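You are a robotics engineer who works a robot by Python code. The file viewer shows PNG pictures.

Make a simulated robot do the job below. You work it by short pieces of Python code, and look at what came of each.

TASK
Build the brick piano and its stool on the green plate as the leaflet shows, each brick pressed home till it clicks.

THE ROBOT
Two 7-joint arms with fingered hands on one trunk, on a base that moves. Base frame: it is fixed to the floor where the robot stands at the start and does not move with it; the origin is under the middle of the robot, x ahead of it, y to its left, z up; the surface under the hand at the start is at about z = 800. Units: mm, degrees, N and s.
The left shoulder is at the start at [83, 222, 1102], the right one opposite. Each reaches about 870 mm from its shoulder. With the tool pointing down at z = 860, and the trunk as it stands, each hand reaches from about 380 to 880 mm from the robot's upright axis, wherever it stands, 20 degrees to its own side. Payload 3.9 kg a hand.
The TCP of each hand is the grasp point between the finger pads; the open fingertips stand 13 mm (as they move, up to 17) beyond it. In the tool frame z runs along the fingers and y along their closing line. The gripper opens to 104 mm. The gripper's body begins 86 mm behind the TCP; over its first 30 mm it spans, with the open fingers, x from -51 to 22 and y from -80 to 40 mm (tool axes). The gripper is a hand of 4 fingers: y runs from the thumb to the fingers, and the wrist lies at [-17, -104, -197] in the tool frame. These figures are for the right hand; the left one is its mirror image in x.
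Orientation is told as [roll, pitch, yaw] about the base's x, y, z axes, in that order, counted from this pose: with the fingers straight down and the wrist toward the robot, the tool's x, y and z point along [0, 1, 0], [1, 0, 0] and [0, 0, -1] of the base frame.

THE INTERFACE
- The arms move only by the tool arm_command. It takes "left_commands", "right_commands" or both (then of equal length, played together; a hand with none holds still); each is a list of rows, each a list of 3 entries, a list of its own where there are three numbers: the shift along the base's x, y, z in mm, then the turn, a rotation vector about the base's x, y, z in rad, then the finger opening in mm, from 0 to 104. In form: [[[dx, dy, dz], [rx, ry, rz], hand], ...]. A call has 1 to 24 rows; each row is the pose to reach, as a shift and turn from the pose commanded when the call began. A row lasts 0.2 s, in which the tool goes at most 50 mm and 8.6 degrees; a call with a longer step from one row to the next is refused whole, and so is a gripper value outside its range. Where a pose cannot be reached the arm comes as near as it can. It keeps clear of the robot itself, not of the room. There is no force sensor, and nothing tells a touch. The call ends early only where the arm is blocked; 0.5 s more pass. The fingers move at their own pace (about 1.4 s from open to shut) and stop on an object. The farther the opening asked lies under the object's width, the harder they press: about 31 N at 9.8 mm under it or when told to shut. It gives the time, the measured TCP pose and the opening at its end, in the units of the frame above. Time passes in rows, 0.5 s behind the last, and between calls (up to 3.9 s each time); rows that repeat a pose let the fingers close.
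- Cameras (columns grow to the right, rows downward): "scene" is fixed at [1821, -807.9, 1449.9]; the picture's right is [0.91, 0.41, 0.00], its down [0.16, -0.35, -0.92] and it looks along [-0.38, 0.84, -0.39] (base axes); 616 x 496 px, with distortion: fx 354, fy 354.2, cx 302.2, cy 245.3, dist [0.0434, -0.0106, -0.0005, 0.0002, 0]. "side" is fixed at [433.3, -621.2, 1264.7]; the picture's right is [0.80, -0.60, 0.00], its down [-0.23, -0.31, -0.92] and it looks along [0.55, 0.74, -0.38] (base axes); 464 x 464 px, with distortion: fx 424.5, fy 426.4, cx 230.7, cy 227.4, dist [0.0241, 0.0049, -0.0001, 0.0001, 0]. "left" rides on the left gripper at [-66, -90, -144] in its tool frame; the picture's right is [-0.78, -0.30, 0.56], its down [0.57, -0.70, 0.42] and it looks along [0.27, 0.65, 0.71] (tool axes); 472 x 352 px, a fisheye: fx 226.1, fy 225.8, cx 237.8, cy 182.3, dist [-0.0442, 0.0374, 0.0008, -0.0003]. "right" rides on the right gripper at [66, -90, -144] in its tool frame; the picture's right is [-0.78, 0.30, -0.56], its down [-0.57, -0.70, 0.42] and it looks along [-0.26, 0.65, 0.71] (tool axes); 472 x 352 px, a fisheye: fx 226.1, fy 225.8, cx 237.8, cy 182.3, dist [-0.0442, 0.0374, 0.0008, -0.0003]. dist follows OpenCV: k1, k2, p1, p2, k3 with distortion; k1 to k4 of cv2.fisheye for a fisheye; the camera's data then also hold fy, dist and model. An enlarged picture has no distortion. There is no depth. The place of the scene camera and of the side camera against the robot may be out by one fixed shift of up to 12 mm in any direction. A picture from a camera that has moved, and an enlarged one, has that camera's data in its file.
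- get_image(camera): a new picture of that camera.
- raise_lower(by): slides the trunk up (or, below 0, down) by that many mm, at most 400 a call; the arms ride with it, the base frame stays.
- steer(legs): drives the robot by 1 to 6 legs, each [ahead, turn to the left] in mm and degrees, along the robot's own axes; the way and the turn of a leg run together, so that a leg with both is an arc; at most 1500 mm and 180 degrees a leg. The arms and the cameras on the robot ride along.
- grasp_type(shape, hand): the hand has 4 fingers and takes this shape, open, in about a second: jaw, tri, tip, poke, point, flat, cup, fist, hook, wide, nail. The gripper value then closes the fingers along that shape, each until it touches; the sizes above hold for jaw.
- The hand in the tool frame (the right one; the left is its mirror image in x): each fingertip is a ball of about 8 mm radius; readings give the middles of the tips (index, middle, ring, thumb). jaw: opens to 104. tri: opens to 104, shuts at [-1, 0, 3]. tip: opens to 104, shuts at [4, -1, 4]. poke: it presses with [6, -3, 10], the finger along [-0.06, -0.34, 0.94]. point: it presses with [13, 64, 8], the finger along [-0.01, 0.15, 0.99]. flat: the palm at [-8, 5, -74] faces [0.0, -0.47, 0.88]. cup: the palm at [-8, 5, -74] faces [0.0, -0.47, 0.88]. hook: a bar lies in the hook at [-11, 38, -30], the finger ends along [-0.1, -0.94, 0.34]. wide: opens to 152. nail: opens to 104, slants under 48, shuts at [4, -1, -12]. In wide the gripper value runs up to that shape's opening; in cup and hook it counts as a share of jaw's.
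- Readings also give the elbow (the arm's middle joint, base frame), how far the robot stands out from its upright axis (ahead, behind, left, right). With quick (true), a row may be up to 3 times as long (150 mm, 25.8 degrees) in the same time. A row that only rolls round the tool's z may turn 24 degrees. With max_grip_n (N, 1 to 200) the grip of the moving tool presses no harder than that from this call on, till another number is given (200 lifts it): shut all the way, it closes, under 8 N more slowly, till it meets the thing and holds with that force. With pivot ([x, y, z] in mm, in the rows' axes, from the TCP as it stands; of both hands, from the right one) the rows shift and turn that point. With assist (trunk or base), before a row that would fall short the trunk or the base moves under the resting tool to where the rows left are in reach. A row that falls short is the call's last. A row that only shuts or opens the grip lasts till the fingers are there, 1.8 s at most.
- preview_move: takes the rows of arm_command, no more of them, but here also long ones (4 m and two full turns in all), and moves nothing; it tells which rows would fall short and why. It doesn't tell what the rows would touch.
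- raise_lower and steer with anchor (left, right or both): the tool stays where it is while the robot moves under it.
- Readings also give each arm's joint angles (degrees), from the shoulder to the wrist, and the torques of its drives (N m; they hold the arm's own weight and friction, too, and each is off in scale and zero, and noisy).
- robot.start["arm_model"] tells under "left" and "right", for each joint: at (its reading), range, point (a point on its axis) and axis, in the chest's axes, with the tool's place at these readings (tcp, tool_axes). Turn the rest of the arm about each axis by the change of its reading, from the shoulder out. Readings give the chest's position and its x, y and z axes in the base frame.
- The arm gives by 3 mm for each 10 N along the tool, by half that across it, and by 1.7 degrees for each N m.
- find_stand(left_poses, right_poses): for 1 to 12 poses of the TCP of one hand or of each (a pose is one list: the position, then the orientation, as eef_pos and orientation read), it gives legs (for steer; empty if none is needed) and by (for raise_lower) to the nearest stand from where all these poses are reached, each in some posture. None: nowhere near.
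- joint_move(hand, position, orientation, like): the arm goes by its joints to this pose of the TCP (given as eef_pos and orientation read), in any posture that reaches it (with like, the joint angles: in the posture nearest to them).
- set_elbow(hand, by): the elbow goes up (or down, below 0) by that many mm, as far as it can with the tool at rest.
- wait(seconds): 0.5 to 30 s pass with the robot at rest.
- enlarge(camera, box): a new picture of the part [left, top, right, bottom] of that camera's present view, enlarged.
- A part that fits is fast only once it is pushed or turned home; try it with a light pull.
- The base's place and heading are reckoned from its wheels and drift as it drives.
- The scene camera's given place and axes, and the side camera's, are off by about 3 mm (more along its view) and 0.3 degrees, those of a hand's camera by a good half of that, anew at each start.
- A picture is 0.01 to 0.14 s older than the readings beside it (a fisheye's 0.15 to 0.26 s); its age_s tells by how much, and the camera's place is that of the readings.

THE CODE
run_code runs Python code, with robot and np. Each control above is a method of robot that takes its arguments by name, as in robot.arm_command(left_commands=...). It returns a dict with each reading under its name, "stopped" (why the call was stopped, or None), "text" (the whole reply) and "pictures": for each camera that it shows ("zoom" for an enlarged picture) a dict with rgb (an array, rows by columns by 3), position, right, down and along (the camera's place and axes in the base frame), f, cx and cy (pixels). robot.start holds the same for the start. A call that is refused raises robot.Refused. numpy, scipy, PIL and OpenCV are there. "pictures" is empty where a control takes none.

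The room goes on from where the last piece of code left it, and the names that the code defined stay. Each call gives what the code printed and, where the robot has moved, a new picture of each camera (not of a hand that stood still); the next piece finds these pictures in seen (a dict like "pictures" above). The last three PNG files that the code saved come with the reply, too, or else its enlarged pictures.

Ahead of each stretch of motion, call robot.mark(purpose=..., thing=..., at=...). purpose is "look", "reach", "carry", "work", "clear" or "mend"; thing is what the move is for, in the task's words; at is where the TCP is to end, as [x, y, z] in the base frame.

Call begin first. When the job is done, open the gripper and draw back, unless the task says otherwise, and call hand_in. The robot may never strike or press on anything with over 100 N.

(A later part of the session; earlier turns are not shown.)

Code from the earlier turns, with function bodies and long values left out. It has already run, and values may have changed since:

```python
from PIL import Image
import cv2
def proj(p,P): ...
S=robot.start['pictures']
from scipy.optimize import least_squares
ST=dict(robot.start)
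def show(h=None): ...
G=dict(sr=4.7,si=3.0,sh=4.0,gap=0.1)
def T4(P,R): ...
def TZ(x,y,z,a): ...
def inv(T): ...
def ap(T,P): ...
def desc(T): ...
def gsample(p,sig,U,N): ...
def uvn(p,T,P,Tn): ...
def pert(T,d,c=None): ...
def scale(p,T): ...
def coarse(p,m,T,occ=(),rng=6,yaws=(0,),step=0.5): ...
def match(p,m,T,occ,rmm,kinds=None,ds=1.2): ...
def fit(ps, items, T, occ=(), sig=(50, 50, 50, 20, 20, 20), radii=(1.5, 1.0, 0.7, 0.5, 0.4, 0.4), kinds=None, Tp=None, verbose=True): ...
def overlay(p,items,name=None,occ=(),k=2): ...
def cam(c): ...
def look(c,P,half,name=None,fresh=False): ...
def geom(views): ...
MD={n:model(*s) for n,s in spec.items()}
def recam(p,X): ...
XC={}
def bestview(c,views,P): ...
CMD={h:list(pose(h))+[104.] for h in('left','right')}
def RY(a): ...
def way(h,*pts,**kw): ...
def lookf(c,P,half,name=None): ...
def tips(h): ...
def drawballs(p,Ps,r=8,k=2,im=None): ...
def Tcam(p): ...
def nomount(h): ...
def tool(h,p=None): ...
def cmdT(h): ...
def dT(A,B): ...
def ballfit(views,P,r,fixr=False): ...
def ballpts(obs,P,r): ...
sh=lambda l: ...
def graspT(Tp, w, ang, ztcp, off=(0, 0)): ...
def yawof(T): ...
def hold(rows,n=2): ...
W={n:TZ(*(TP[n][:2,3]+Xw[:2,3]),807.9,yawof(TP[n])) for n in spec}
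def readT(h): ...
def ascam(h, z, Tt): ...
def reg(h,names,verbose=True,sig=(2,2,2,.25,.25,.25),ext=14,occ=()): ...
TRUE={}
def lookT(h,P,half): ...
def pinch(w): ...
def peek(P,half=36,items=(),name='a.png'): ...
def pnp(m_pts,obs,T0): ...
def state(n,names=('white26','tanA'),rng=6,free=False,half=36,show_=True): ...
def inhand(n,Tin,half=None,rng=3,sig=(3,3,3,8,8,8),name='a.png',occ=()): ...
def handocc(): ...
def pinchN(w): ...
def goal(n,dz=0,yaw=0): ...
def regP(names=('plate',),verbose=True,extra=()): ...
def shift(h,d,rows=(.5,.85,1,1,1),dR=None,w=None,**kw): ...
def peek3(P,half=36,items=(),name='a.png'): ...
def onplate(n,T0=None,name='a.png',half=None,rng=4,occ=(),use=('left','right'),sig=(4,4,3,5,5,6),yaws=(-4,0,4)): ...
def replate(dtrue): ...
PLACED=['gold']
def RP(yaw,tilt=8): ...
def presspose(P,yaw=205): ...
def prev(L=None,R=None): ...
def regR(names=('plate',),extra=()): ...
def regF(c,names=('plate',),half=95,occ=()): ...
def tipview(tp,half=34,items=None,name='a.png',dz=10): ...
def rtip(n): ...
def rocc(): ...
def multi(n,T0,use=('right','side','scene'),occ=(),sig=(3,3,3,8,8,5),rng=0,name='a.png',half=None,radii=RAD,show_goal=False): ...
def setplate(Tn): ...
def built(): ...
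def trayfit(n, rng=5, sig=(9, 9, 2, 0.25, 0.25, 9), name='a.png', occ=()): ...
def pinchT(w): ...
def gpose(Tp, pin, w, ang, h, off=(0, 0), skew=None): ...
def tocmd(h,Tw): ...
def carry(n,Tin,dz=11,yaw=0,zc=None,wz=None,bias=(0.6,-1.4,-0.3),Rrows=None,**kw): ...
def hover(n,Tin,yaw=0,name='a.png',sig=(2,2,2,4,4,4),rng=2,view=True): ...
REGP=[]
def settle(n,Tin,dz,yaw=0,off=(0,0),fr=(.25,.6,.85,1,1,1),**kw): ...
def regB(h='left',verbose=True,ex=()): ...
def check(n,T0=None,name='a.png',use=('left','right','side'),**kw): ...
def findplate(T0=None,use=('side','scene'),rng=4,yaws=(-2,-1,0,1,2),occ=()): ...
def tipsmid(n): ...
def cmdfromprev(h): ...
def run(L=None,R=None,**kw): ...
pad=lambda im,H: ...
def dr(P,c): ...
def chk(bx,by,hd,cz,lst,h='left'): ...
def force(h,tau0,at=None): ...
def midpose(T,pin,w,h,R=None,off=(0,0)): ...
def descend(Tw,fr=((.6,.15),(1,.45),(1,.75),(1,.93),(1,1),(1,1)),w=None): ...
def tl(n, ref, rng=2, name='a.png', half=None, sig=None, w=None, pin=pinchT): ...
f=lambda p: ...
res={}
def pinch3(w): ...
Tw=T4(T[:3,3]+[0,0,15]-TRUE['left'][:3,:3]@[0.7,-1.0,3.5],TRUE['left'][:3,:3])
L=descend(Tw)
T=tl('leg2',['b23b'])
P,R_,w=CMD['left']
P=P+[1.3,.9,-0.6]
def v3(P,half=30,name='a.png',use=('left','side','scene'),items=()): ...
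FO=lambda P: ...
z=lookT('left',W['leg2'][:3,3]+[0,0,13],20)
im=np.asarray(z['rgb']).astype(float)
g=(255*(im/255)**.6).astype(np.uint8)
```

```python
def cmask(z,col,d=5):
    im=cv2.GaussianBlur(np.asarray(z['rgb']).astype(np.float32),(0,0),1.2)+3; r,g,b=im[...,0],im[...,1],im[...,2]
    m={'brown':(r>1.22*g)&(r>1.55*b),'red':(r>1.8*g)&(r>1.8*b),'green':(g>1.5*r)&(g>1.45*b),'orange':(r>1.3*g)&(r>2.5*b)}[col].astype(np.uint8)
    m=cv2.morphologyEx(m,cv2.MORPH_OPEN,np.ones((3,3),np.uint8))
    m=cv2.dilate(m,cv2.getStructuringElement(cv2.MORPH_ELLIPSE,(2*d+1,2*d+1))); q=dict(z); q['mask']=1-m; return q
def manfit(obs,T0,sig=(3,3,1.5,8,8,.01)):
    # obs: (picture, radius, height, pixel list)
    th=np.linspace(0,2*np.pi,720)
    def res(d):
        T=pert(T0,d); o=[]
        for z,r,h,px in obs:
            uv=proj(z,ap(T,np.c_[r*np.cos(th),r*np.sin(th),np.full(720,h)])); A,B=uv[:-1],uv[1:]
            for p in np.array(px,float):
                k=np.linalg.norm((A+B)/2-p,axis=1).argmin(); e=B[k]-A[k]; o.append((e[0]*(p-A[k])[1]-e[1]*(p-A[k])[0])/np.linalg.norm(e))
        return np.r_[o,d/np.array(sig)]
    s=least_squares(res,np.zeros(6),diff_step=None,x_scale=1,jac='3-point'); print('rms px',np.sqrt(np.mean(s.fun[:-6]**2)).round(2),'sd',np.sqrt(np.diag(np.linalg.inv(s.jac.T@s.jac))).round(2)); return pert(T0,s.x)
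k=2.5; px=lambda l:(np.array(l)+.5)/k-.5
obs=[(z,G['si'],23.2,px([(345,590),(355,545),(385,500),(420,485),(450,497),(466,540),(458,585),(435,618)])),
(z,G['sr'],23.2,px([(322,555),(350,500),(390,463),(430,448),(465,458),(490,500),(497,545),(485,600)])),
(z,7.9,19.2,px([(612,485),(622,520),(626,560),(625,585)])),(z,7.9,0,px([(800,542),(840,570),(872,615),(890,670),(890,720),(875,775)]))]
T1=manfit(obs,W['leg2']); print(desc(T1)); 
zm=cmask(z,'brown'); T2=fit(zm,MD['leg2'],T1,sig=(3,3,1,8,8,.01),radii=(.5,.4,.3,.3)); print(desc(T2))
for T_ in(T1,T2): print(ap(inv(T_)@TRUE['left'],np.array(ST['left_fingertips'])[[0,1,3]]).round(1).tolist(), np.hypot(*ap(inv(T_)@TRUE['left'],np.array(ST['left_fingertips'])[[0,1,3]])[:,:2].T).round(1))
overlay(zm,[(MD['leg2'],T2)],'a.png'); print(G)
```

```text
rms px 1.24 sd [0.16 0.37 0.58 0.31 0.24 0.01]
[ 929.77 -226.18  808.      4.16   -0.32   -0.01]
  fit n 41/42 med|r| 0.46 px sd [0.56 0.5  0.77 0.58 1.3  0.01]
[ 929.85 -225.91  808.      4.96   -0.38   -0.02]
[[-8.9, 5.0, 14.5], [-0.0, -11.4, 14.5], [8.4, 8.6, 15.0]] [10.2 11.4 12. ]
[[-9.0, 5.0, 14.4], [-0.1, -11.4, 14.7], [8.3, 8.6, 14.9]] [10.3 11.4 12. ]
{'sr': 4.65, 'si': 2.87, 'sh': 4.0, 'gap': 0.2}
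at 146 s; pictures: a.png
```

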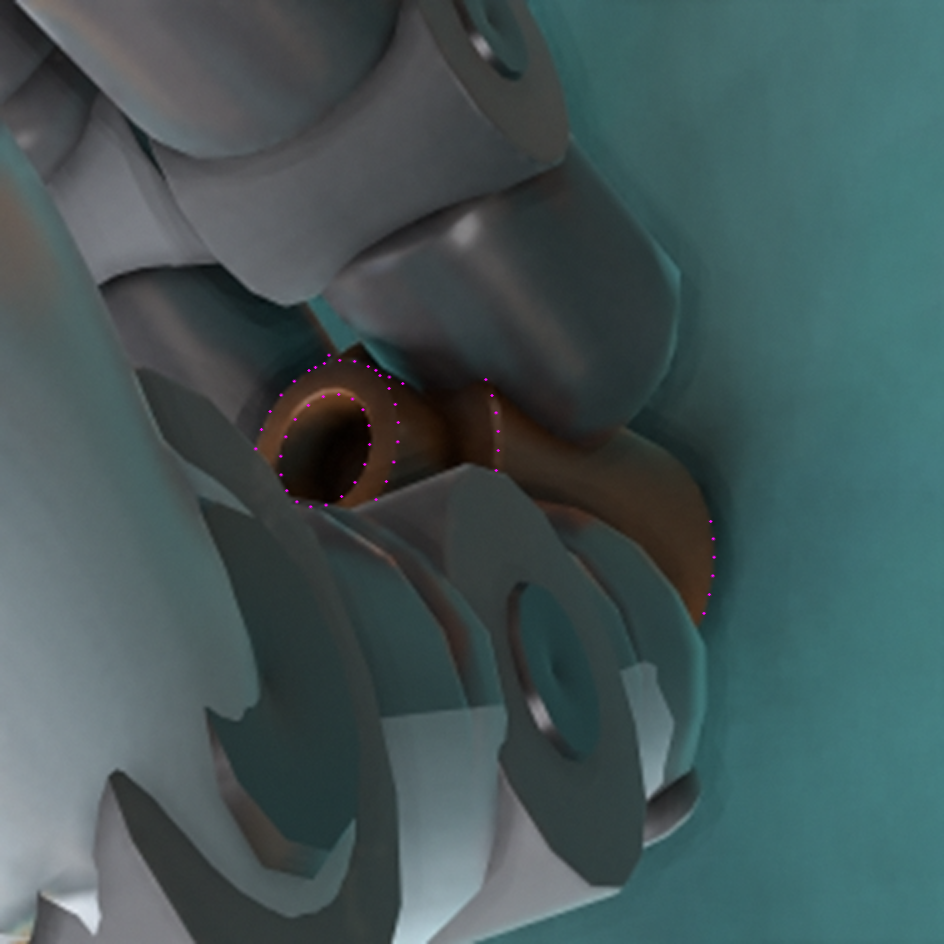

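```python
Tin=inv(TRUE['left'])@pert(T1,np.array([0,.1,0,.4,0,0]))
robot.mark(purpose='carry',thing='brown round leg brick',at=goal('leg2',18)[:3,3].round().tolist())
carry('leg2',Tin,dz=11,yaw=-117,bias=(-0.5,-2.5,-.5)); show('left'); print(ST['left_fingertips'])
```

```text
every row is in reach
left meas [871.9 536.4 838.1] -cmd [0.5 0.7 1.7] [-0.1 -0.1  0.4] w 0.0 0.0 tips [-7.5, 3.2, 3.5] [0.2, -12.7, 2.6] t 151.4
left [871.9, 536.4, 838.1] [3.2, -2.9, 100.6] w 0.0 q [41.9, 12.6, -52.8, 85.8, 36.4, -58.5, 2.5] elb [1010.7, 96.8, 999.1]
t 151.4 base [1363.2, 226.1, 160.8] chest [1364.0, 225.0, 1198.2] out [670.0, 235.0, 307.0, 440.0]
[[-7.5, 3.2, 3.5], [10.9, 6.1, 4.5], [29.5, -5.6, -60.1], [0.2, -12.7, 2.6]]
at 151 s; pictures: scene, left, side
```

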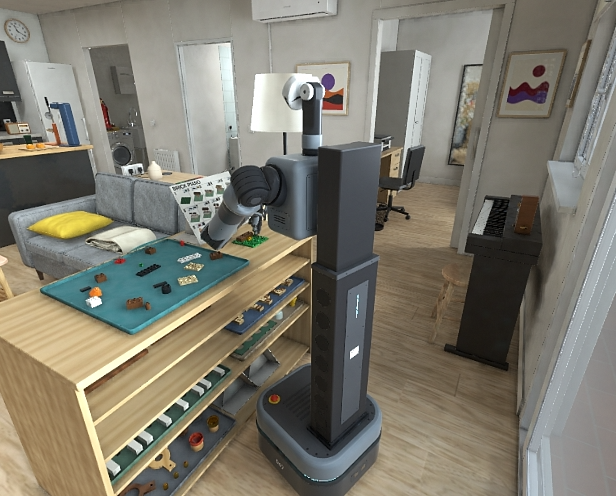

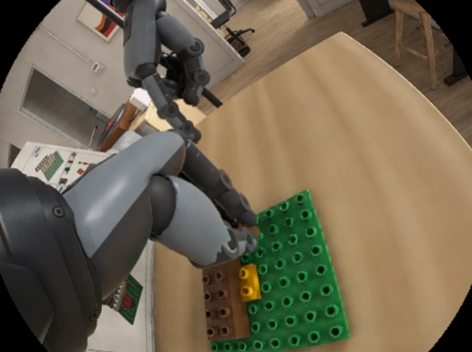

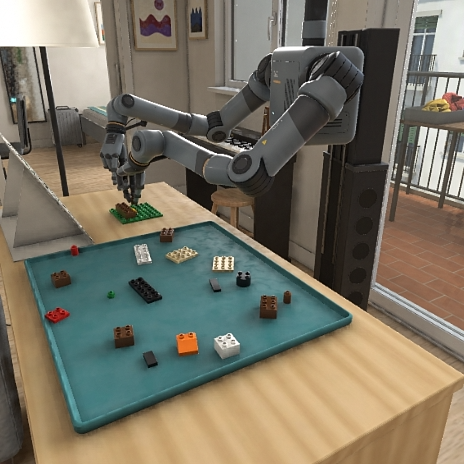

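```python
_ho=handocc
def handocc():
    i,m,_,t=np.array(ST['left_fingertips'],float); o=_ho()
    if ST['left_shape'] in('tri','jaw'): o['caps']+=[(m,m+[0,14,-15],7.8),(m+[0,14,-15],m+[0,32,-40],10)]
    if not(ST['left_shape']=='nail' and ST['left_width']<36): o['caps']+=[(i+[0,14,-15],i+[0,28,-40],10),(t+[5,-5,-45],t+[10,0,-90],26)]
    return o
def regB(h='left',verbose=True,ex=(),rng=4):
    oc=[(handocc(),readT('left') if h=='left' else TRUE['left'])]+list(ex)+[(MD[k],W[k]) for k in PLACED if k not in REGP]
    return reg(h,['plate']+[k for k in PLACED if k in REGP],sig=(4,4,4,.3,.3,.6),occ=oc,ext=25,verbose=verbose,rng=rng)
regB('left'); cam('right'); regB('right')
for c in('side','scene'): S[c]=cam(c)
T=TRUE['left']@Tin; print('pred',desc(inv(goal('leg2',0,-117))@T),desc(inv(goal('leg2'))@T))
zs=v3(T[:3,3]+[0,0,8],half=26,use=('left','right','side'),items=[(MD['leg2'],T)])
```

```text
fit n 1902/1957 med|r| 0.28 px sd [0.06 0.03 0.11 0.12 0.13 0.04]
  true-camimplied [ 0.1  -4.21 -0.55 -0.03 -0.13  0.24] true-cmd [-0.82 -3.68  0.58 -0.24 -0.28  0.49] true-read [-1.27 -4.37 -1.11 -0.16 -0.14  0.09]
  fit n 1834/2003 med|r| 0.55 px sd [0.09 0.2  0.22 0.1  0.12 0.06]
  true-camimplied [-2.34 -2.46  3.52  0.17  0.12  0.21] true-cmd [-2.81 -1.07  2.14  0.19  0.03  0.31] true-read [-1.71 -3.17  2.64  0.4   0.1   0.13]
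pred [ 1.22  0.36 12.08  0.23 -0.04  0.84] [  -0.24   -1.25   12.08    0.23   -0.04 -116.16]
at 151 s; pictures: a.png
```

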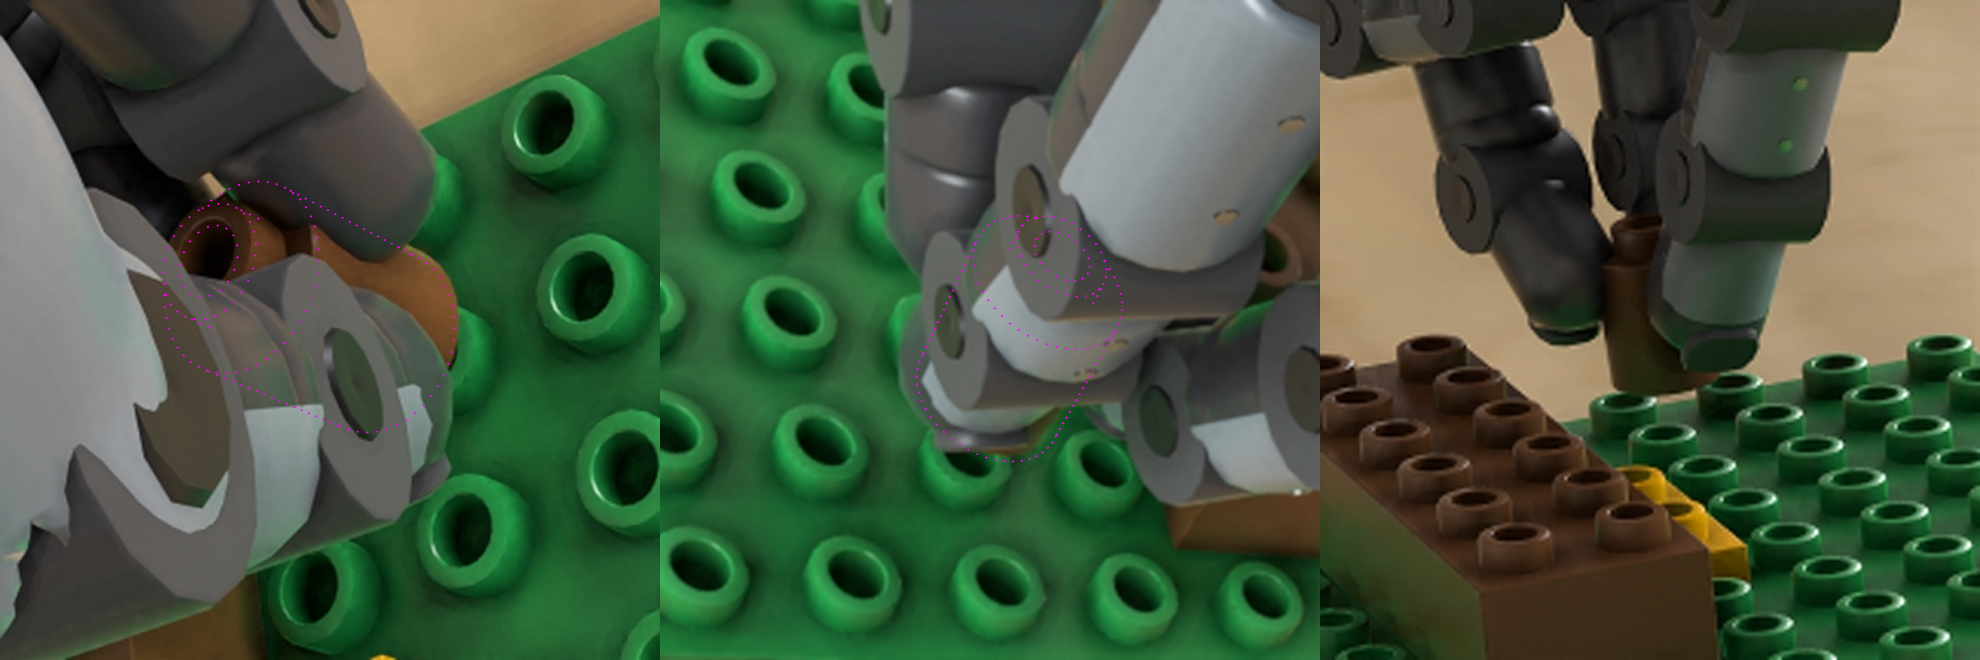

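```python
def fixreg(c='side',occ=()):
    z=lookf(c,W['plate'][:3,3]+[0,0,15],75); C=W['plate']; it=[(MD[n],inv(C)@W[n]) for n in ['plate']+PLACED]
    T=fit(z,it,C,sig=(2,2,.3,.05,.05,.3),radii=(1.5,1.2,1,1,.7),Tp=C,occ=list(occ)+[(handocc(),TRUE['left'])]); X=T@inv(C); XC[c]=XC[c]@X; print(c,dT(T,C))
fixreg('side')
def rfit(n,T0,col,use=('left','right','side'),half=22,sig=(2,2,2,3,3,.01),name='a.png',radii=(1,.7,.5,.4,.4)):
    c=ap(T0,[0,0,MD[n]['h']*.55]); zs=[lookT(h,c,half) if h in('left','right') else lookf(h,c,half) for h in use]
    zs=[cmask(z,col,5) for z in zs]; oc=[(MD[k],W[k]) for k in ['plate']+PLACED if k!=n]
    i,m,_,t=np.array(ST['left_fingertips'],float); oc+=[(dict(caps=[(p,p,6.5) for p in(i,m,t)]),TRUE['left'])]
    T=fit(zs,MD[n],T0,occ=oc,sig=sig,radii=radii); print([len(q['P']) for q in fit.M]); Tg=inv(goal(n))@T
    print(n,'in goal frame',Tg[:3,3].round(2),'axis tilt x,y',np.degrees(Tg[:2,2]).round(1),'change',dT(T,T0))
    if name:
        ims=[overlay(z,[(MD[n],T)],occ=oc) for z in zs]; ims=[cv2.resize(im[:,(im.shape[1]-im.shape[0])//2:][:,:im.shape[0]],(660,660),interpolation=cv2.INTER_AREA) for im in ims]
        Image.fromarray(np.hstack(ims)).save(name)
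    return T
T=rfit('leg2',TRUE['left']@Tin,'brown')
```

```text
fit n 3182/3282 med|r| 0.47 px sd [0.18 0.52 0.2  0.03 0.03 0.04]
side [-1.19 -1.51  0.64  0.04 -0.05 -0.1 ]
  fit n 88/105 med|r| 0.54 px sd [0.11 0.16 0.1  0.48 0.32 0.01]
[40, 48]
leg2 in goal frame [ 1.   -1.66 12.91] axis tilt x,y [-2.4  1.1] change [ 1.23 -0.42  0.83 -1.01 -2.2   0.  ]
at 151 s; pictures: a.png
```

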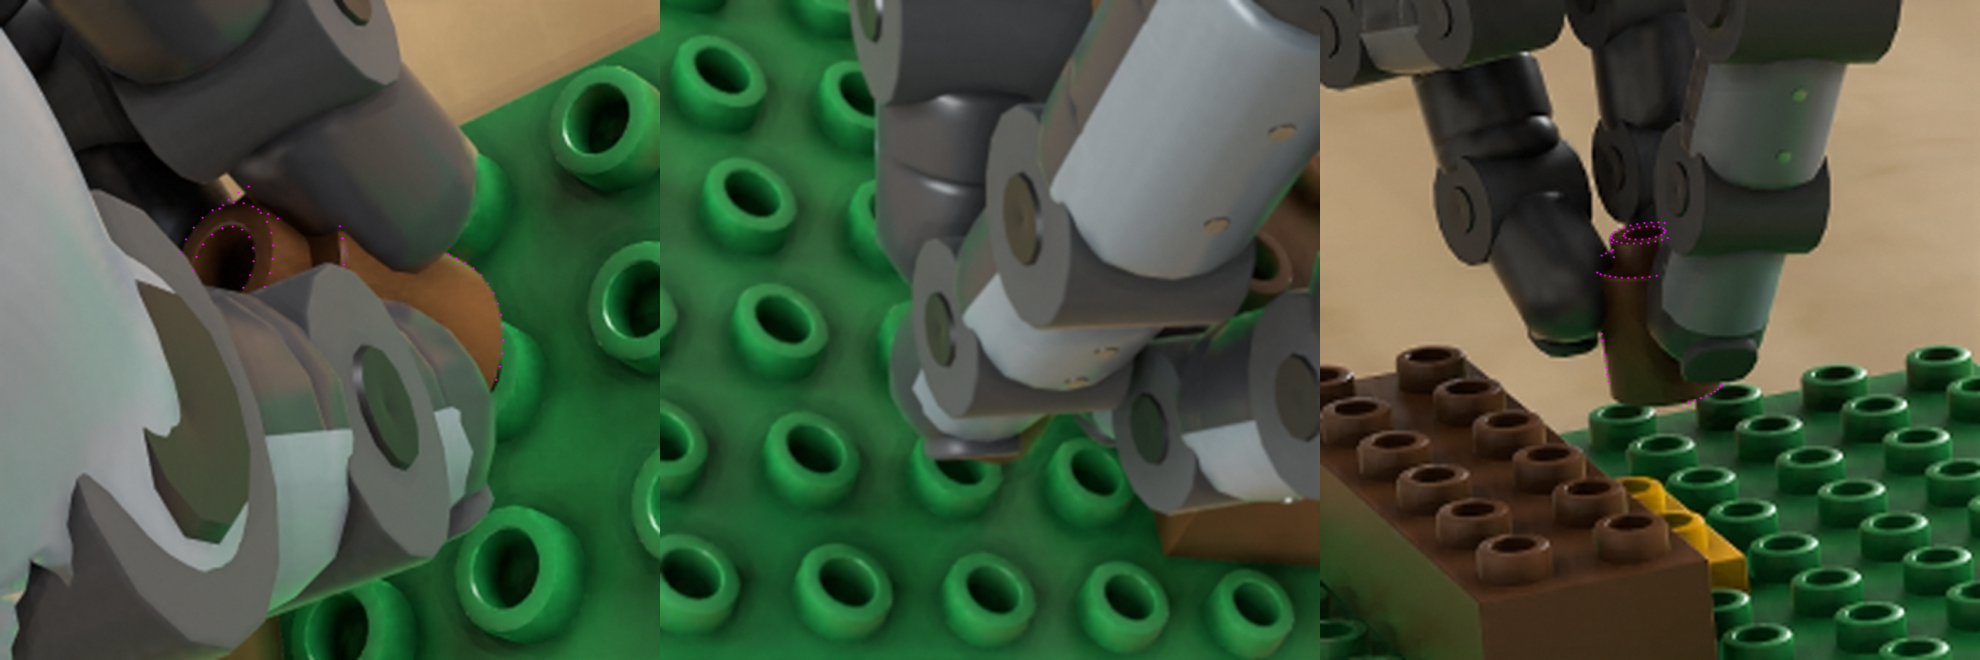

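```python
Tin=inv(TRUE['left'])@T
def yawin(n,Tin): return yawof(inv(goal(n))@TRUE['left']@Tin)
settle('leg2',Tin,5.2,yaw=yawin('leg2',Tin),fr=(.4,.8,1,1,1))
regB('left'); T=rfit('leg2',TRUE['left']@Tin,'brown',use=('left','side'),sig=(.5,.5,.5,1,1,.01))
```

```text
step [-0.26  1.32 -7.72]
left meas [869.6 536.5 830.1] -cmd [-1.6 -0.5  1.4] [-0.1  0.  -0.1] w 0.0 0.0 tips [-7.5, 3.2, 3.5] [0.2, -12.7, 2.6] t 152.5
  fit n 1873/1944 med|r| 0.31 px sd [0.07 0.03 0.1  0.11 0.12 0.04]
  true-camimplied [ 0.58 -3.36 -0.92 -0.05 -0.19  0.28] true-cmd [-1.15 -2.67 -0.22 -0.19 -0.15  0.19] true-read [ 0.44 -2.15 -1.63 -0.14 -0.16  0.34]
  fit n 79/98 med|r| 0.41 px sd [0.12 0.19 0.1  0.5  0.3  0.01]
[40, 39]
leg2 in goal frame [-0.45  0.95  4.38] axis tilt x,y [0.3 0.4] change [-0.06 -0.07 -0.02 -0.38  0.13  0.  ]
at 153 s; pictures: scene, left, side, a.png
```

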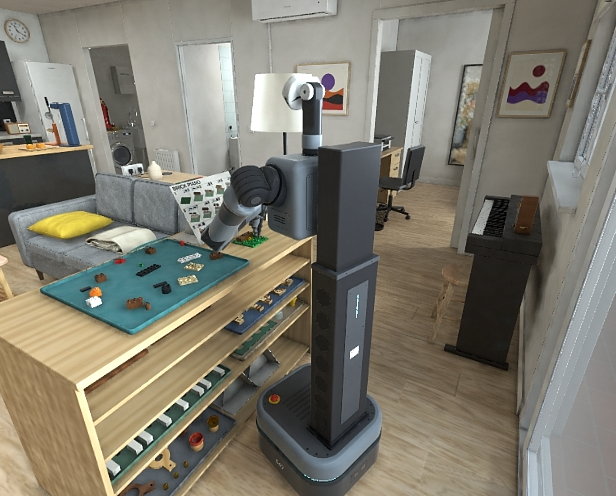

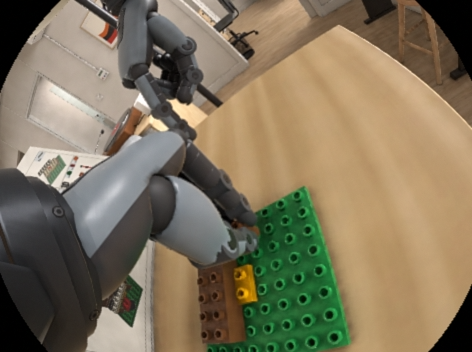

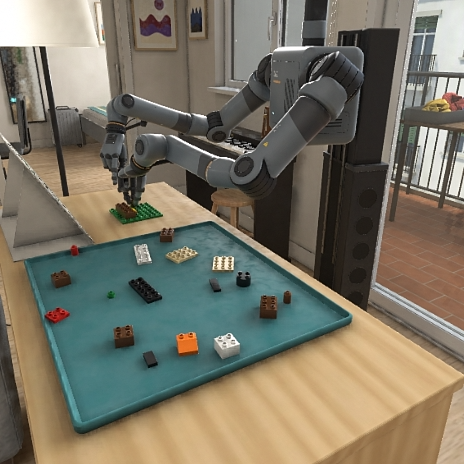

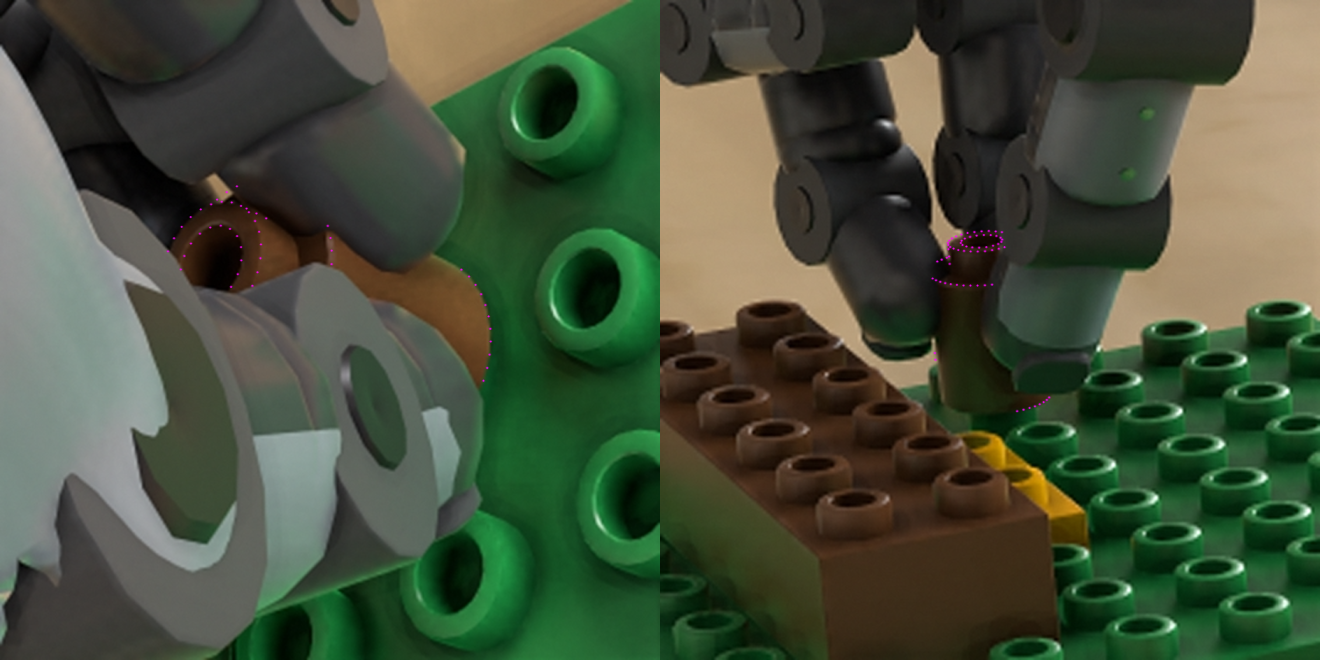

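```python
robot.mark(purpose='work',thing='brown round leg brick',at=goal('leg2',18)[:3,3].round().tolist())
Tin=inv(TRUE['left'])@T; tau0=np.array(ST['left_joint torques'])
P,R_,w=CMD['left']; d=np.array([.55,-1.05,0])
run([(P+d+[0,0,-z],R_,w) for z in(0,1,2.5,4,5.5,5.5,5.5)],max_grip_n=8); print(ST['left_fingertips'],force('left',tau0))
regB('left'); T=rfit('leg2',TRUE['left']@Tin,'brown',use=('left','side'),sig=(1,1,2,2,2,.01),radii=(1.5,1,.7,.5,.4,.4))
```

```text
left meas [871.2 535.6 825. ] -cmd [-0.5 -0.4  1.8] [-0.1  0.  -0.1] w 0.0 0.0 tips [-7.5, 3.2, 3.5] [-0.4, -12.8, 2.1] t 154.0
[[-7.5, 3.2, 3.5], [11.0, 5.0, 4.2], [30.3, -4.1, -63.1], [-0.4, -12.8, 2.1]] [-1.9  4.3  1.3]
  fit n 1834/1907 med|r| 0.31 px sd [0.07 0.03 0.1  0.11 0.11 0.04]
  true-camimplied [-0.62 -2.63 -1.15  0.   -0.21  0.5 ] true-cmd [-1.76 -2.79  1.39 -0.06 -0.04  0.45] true-read [-1.22 -2.41 -0.42 -0.01 -0.05  0.59]
  fit n 61/78 med|r| 0.66 px sd [0.23 0.39 0.13 1.06 0.56 0.02]
[29, 32]
leg2 in goal frame [-0.32  0.1   0.35] axis tilt x,y [-1.5  2. ] change [ 0.21  0.28 -0.14 -1.78 -1.86  0.  ]
at 154 s; pictures: scene, left, side, a.png
```

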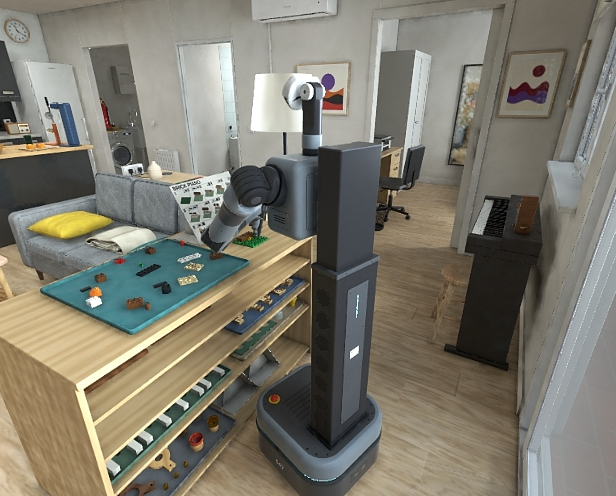

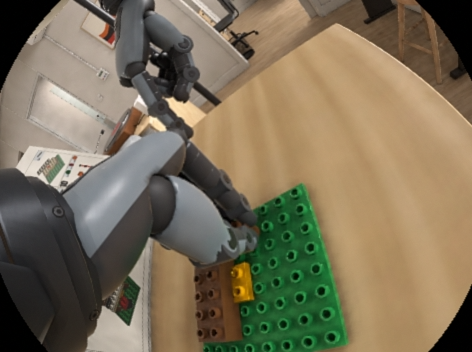

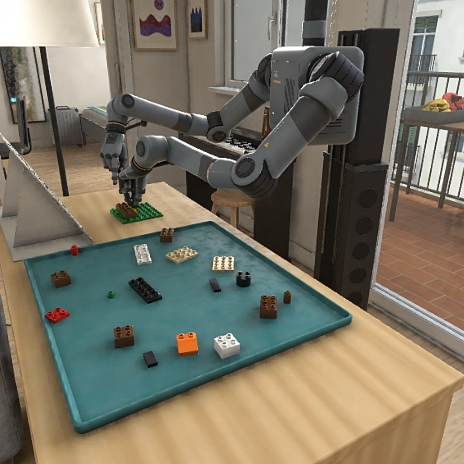

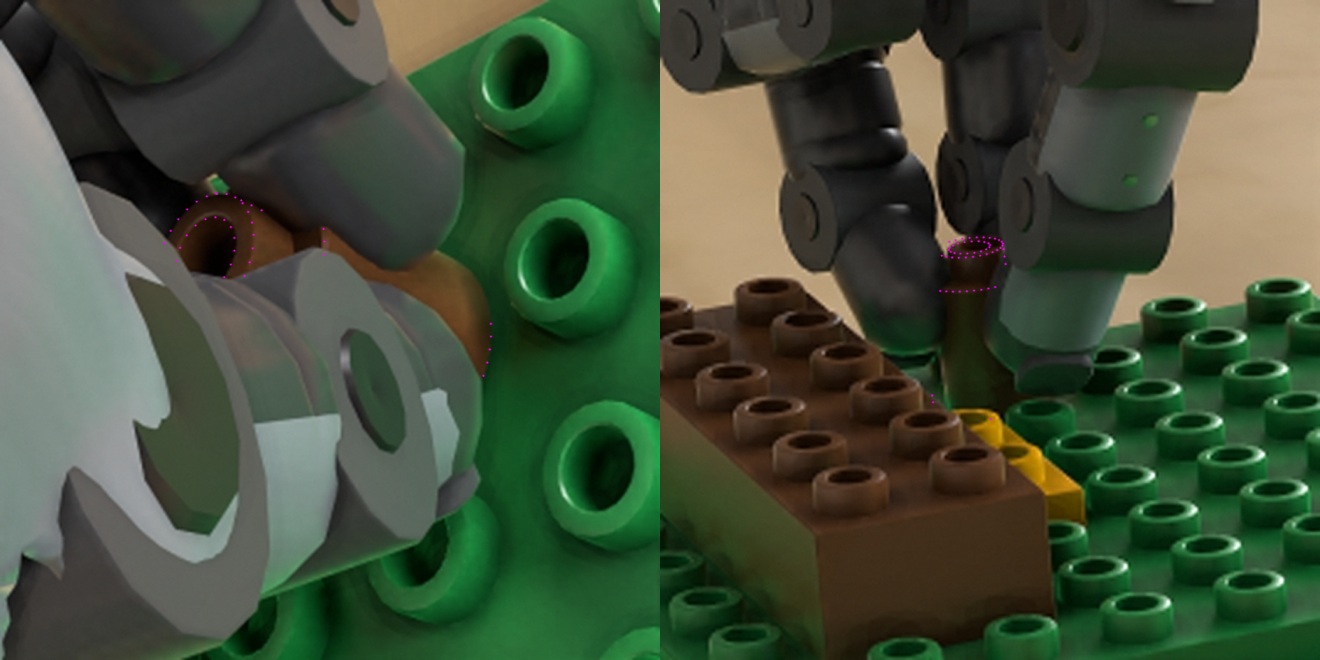

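```python
P,R_,w=CMD['left']
run([(P+[0.3,-.3,-z],R_,w) for z in(1.5,3,4,4,4)],max_grip_n=14); print(ST['left_fingertips'],force('left',tau0))
regB('left'); T=rfit('leg2',goal('leg2'),'brown',use=('left','side'),sig=(1,1,2,2,2,.01),radii=(1,.7,.5,.4,.4))
print(ap(inv(goal('leg2'))@TRUE['left'],np.array(ST['left_fingertips'])[[0,1,3]]).round(1))
```

```text
left meas [871.9 536.1 824.3] -cmd [-0.1  0.4  5.1] [ 0.2  0.4 -0. ] w 0.0 0.0 tips [-7.5, 3.2, 3.5] [0.2, -11.7, 3.1] t 155.1
[[-7.5, 3.2, 3.5], [11.0, 5.0, 4.2], [29.9, -4.9, -63.5], [0.2, -11.7, 3.1]] [-1.7 -1.3  9.2]
  fit n 1826/1913 med|r| 0.32 px sd [0.07 0.03 0.1  0.11 0.11 0.04]
  true-camimplied [-0.64 -2.84 -1.19 -0.02 -0.22  0.44] true-cmd [-2.04 -2.41  4.82  0.14  0.2   0.53] true-read [-1.9  -2.84 -0.3  -0.05 -0.15  0.55]
  fit n 51/77 med|r| 0.81 px sd [0.53 0.42 0.14 1.12 1.27 0.02]
[22, 29]
leg2 in goal frame [ 0.04 -0.08  0.46] axis tilt x,y [ 0.4 -1.3] change [ 0.04 -0.08  0.46  1.31  0.37  0.  ]
[[  7.3   5.9  13.3]
 [-11.1   4.   14.6]
 [  2.7 -10.2  13.3]]
at 155 s; pictures: scene, side, a.png
```

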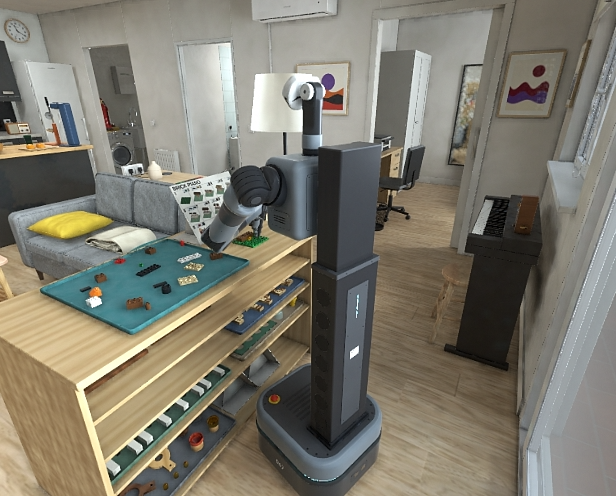

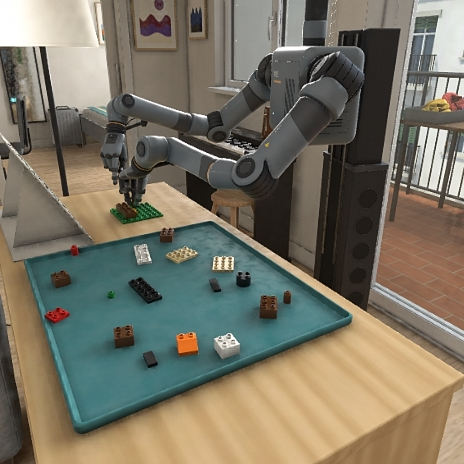

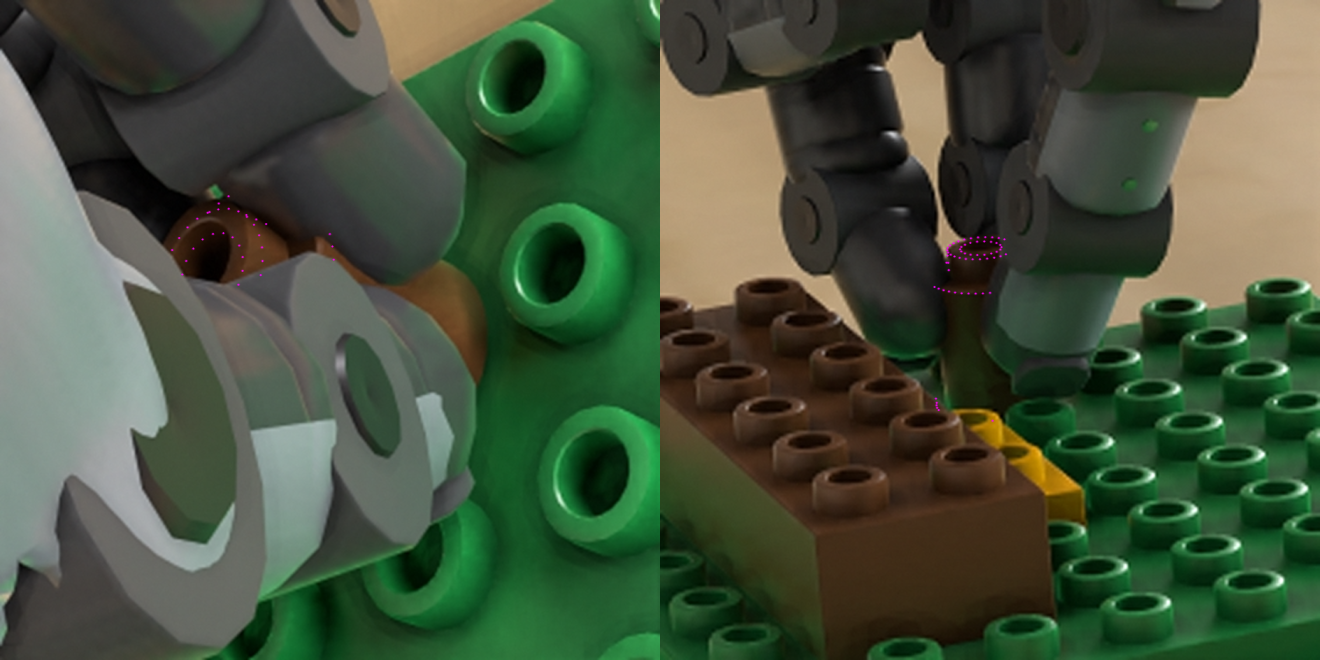

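```python
P,R_,w=CMD['left']; P=P+[0,0,0]
robot.mark(purpose='clear',thing='brown round leg brick',at=(P+[0,0,35]).round().tolist())
run([(P+[0,0,3],R_,0),(P+[0,0,5],R_,0),(P+[0,0,5.5],R_,14),(P+[0,0,6.5],R_,22),(P+[0,0,9],R_,24),(P+[0,0,18],R_,24),(P+[0,0,32],R_,24),(P+[0,0,40],R_,24),(P+[0,0,40],R_,24)])
T=check('leg2',goal('leg2'),sig=(2,2,2,4,4,.01))
```

```text
left meas [871.5 534.7 857.7] -cmd [-0.5 -1.  -1.5] [-0.2 -0.1 -0.1] w 24 24.6 tips [-8.4, 19.7, 4.9] [0.3, -20.7, 2.2] t 158.0
  fit n 1987/2061 med|r| 0.28 px sd [0.07 0.03 0.11 0.11 0.12 0.04]
  true-camimplied [-1.22 -3.   -1.76  0.11 -0.15  0.54] true-cmd [-1.74 -2.87 -0.63 -0.1  -0.16  0.48] true-read [-1.2  -1.9   0.85  0.13 -0.03  0.53]
  fit n 229/309 med|r| 0.56 px sd [0.06 0.06 0.06 0.23 0.23 0.01]
leg2 in goal frame [-0.19 -0.03  0.4  -2.07 -0.81  0.02]
  tips in goal frame [[5.3, 21.8, 47.7], [4.7, -19.6, 48.1]]
at 158 s; pictures: scene, left, side, a.png
```

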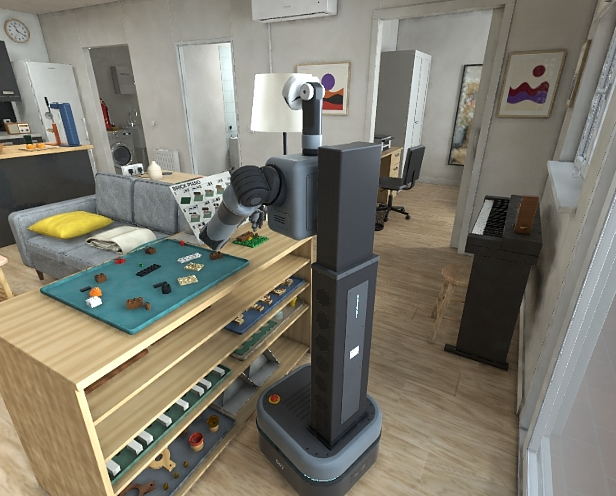

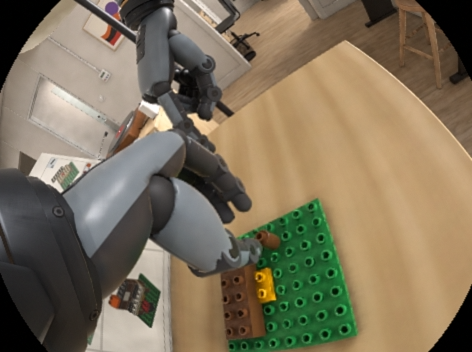

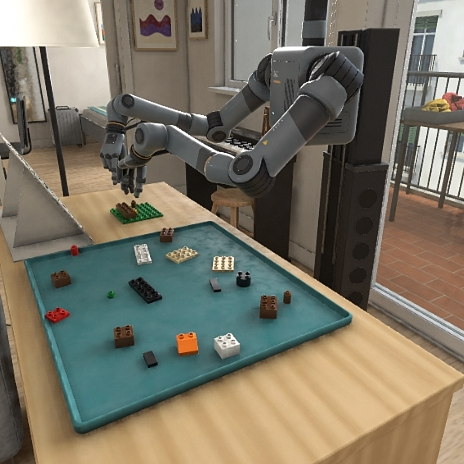

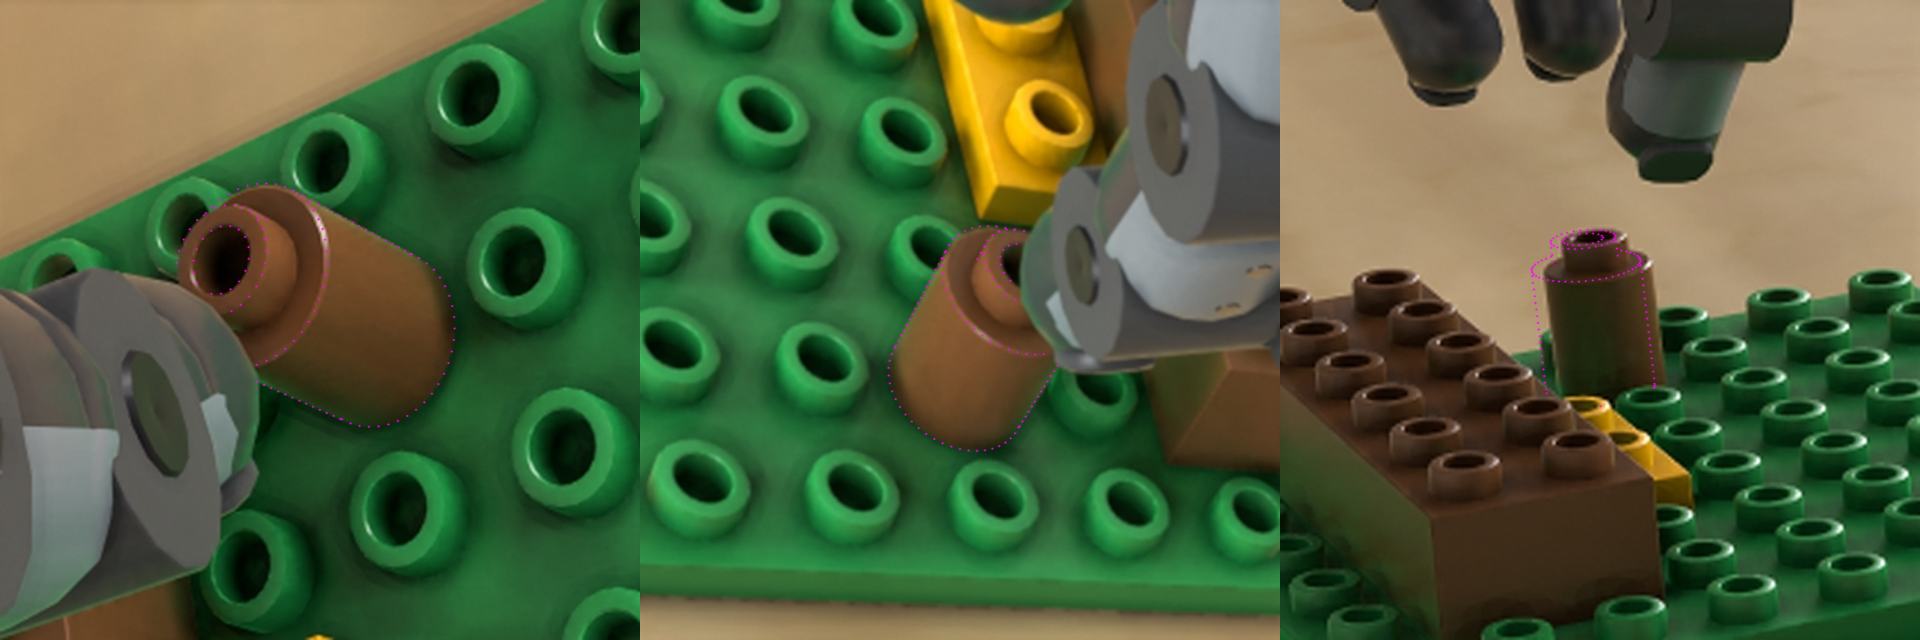

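```python
for c in('side','scene'): S[c]=cam(c)
W['leg2']=goal('leg2')
zs=findplate(rng=3,yaws=(-1,0,1),occ=[(MD['leg2'],W['leg2'])]); W['leg2']=goal('leg2')
for use in(('left','right'),('left','right','side'),('left','right','side','scene')):
    T=check('leg2',goal('leg2'),use=use,sig=(2,2,2,4,4,.01),half=17,show_goal=True)
```

```text
fit n 6092/6329 med|r| 0.59 px sd [0.03 0.04 0.01 0.01 0.01 0.04]
plate [861.64 491.72 800.33   0.01  -0.01  -0.81] moved [ 0.97 -0.56  0.02  0.   -0.   -0.37]
  fit n 1991/2063 med|r| 0.28 px sd [0.07 0.03 0.11 0.11 0.12 0.04]
  true-camimplied [ 0.04 -3.64 -1.8   0.1  -0.11  0.18] true-cmd [-0.48 -3.51 -0.67 -0.11 -0.12  0.12] true-read [ 0.06 -2.53  0.82  0.12  0.    0.17]
  fit n 189/197 med|r| 0.54 px sd [0.06 0.06 0.07 0.24 0.24 0.01]
leg2 in goal frame [-0.27  0.    0.24 -2.04 -0.77  0.01]
  tips in goal frame [[5.3, 21.8, 47.6], [4.8, -19.6, 48.0]]
  fit n 1993/2063 med|r| 0.28 px sd [0.07 0.03 0.11 0.11 0.12 0.04]
  true-camimplied [ 0.04 -3.64 -1.79  0.1  -0.11  0.18] true-cmd [-0.49 -3.51 -0.67 -0.11 -0.12  0.12] true-read [ 0.06 -2.53  0.82  0.12  0.    0.17]
  fit n 267/308 med|r| 0.70 px sd [0.06 0.06 0.06 0.23 0.23 0.01]
leg2 in goal frame [-0.26 -0.    0.24 -2.01 -0.73  0.01]
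  tips in goal frame [[5.3, 21.8, 47.6], [4.8, -19.6, 48.0]]
  fit n 1993/2063 med|r| 0.28 px sd [0.07 0.03 0.11 0.11 0.12 0.04]
  true-camimplied [ 0.04 -3.64 -1.79  0.1  -0.11  0.18] true-cmd [-0.48 -3.51 -0.67 -0.11 -0.12  0.12] true-read [ 0.06 -2.53  0.82  0.12  0.    0.17]
  fit n 359/430 med|r| 0.62 px sd [0.06 0.06 0.05 0.23 0.22 0.01]
leg2 in goal frame [-0.29  0.02  0.21 -2.01 -0.57  0.01]
  tips in goal frame [[5.3, 21.8, 47.6], [4.8, -19.6, 48.0]]
at 158 s; pictures: none, as the robot has not moved
```

```python
T=check('leg2',goal('leg2'),use=('left','right','side'),sig=(2,2,2,4,4,.01),half=17,show_goal=True,name='b.png')
for n in('gold','b26'): multi(n,goal(n),use=('left','right'),occ=[(MD[k],W[k]) for k in('plate','gold','b26','leg2') if k!=n],sig=(2,2,2,4,4,2),name=None)
```

```text
fit n 1992/2063 med|r| 0.28 px sd [0.07 0.03 0.11 0.11 0.12 0.04]
  true-camimplied [ 0.04 -3.64 -1.8   0.1  -0.11  0.18] true-cmd [-0.48 -3.51 -0.67 -0.11 -0.12  0.12] true-read [ 0.06 -2.53  0.82  0.12  0.    0.17]
  fit n 267/308 med|r| 0.64 px sd [0.06 0.06 0.06 0.23 0.22 0.01]
leg2 in goal frame [-0.3   0.01  0.2  -2.03 -0.55  0.01]
  tips in goal frame [[5.3, 21.8, 47.6], [4.8, -19.6, 48.0]]
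  fit n 258/271 med|r| 0.53 px sd [0.11 0.09 0.12 0.46 0.55 0.34]
gold in goal frame [-0.08 -0.15 -0.28  0.03 -0.12  0.3 ]
  fit n 582/810 med|r| 0.43 px sd [0.15 0.12 0.14 0.29 0.31 0.21]
b26 in goal frame [-0.15 -0.15 -0.18 -0.04 -0.39 -0.03]
at 158 s; pictures: b.png
```

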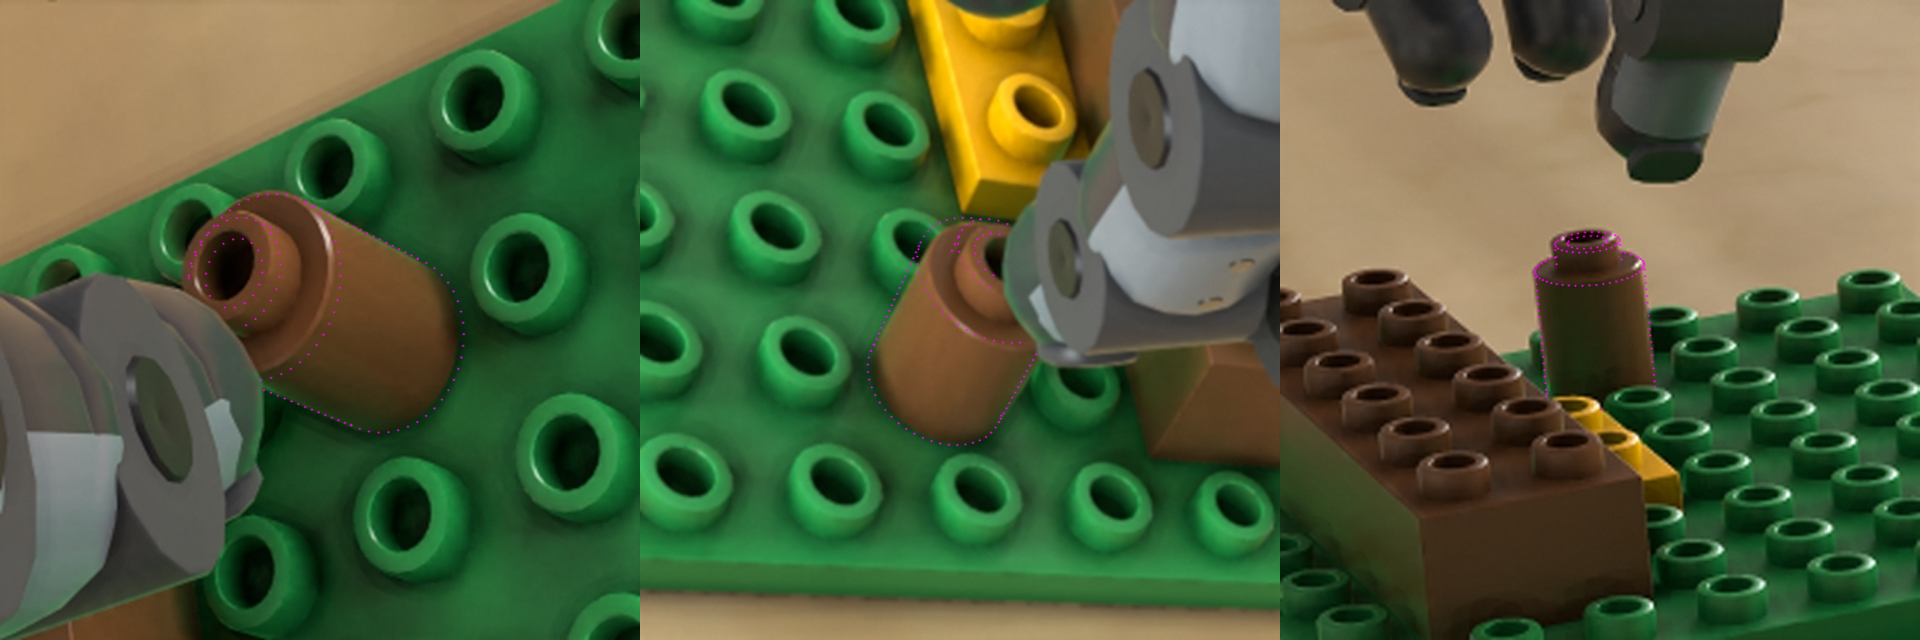

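```python
Tt=TRUE['left']; tp=np.array(ST['left_fingertips'])
c=ap(Tt,tp[3]+[0,0,4])
zs=[lookT('left',c,16),lookT('right',c,22),lookf('side',c,22),lookf('scene',c,22)]
ims=[]
for z in zs:
    im=(255*(np.asarray(z['rgb'])/255.)**.7).astype(np.uint8); k=900/im.shape[0]; im=cv2.resize(im,None,fx=k,fy=k,interpolation=cv2.INTER_CUBIC)
    for j in(0,1,3):
      for dy,col in((-6,(255,0,0)),(-3,(255,255,0)),(0,(0,255,0)),(3,(0,255,255)),(6,(0,0,255))):
        for dx in(-5,0,5):
            u,v=(proj(z,ap(Tt,tp[j]+[dx,dy,9.5])[None])[0]+.5)*k-.5; cv2.circle(im,(int(u),int(v)),3,col,-1)
    ims.append(im[:,(im.shape[1]-900)//2:][:,:900])
Image.fromarray(np.vstack([np.hstack(ims[:2]),np.hstack(ims[2:])])).save('a.png')
```

```text
at 158 s; pictures: a.png
```

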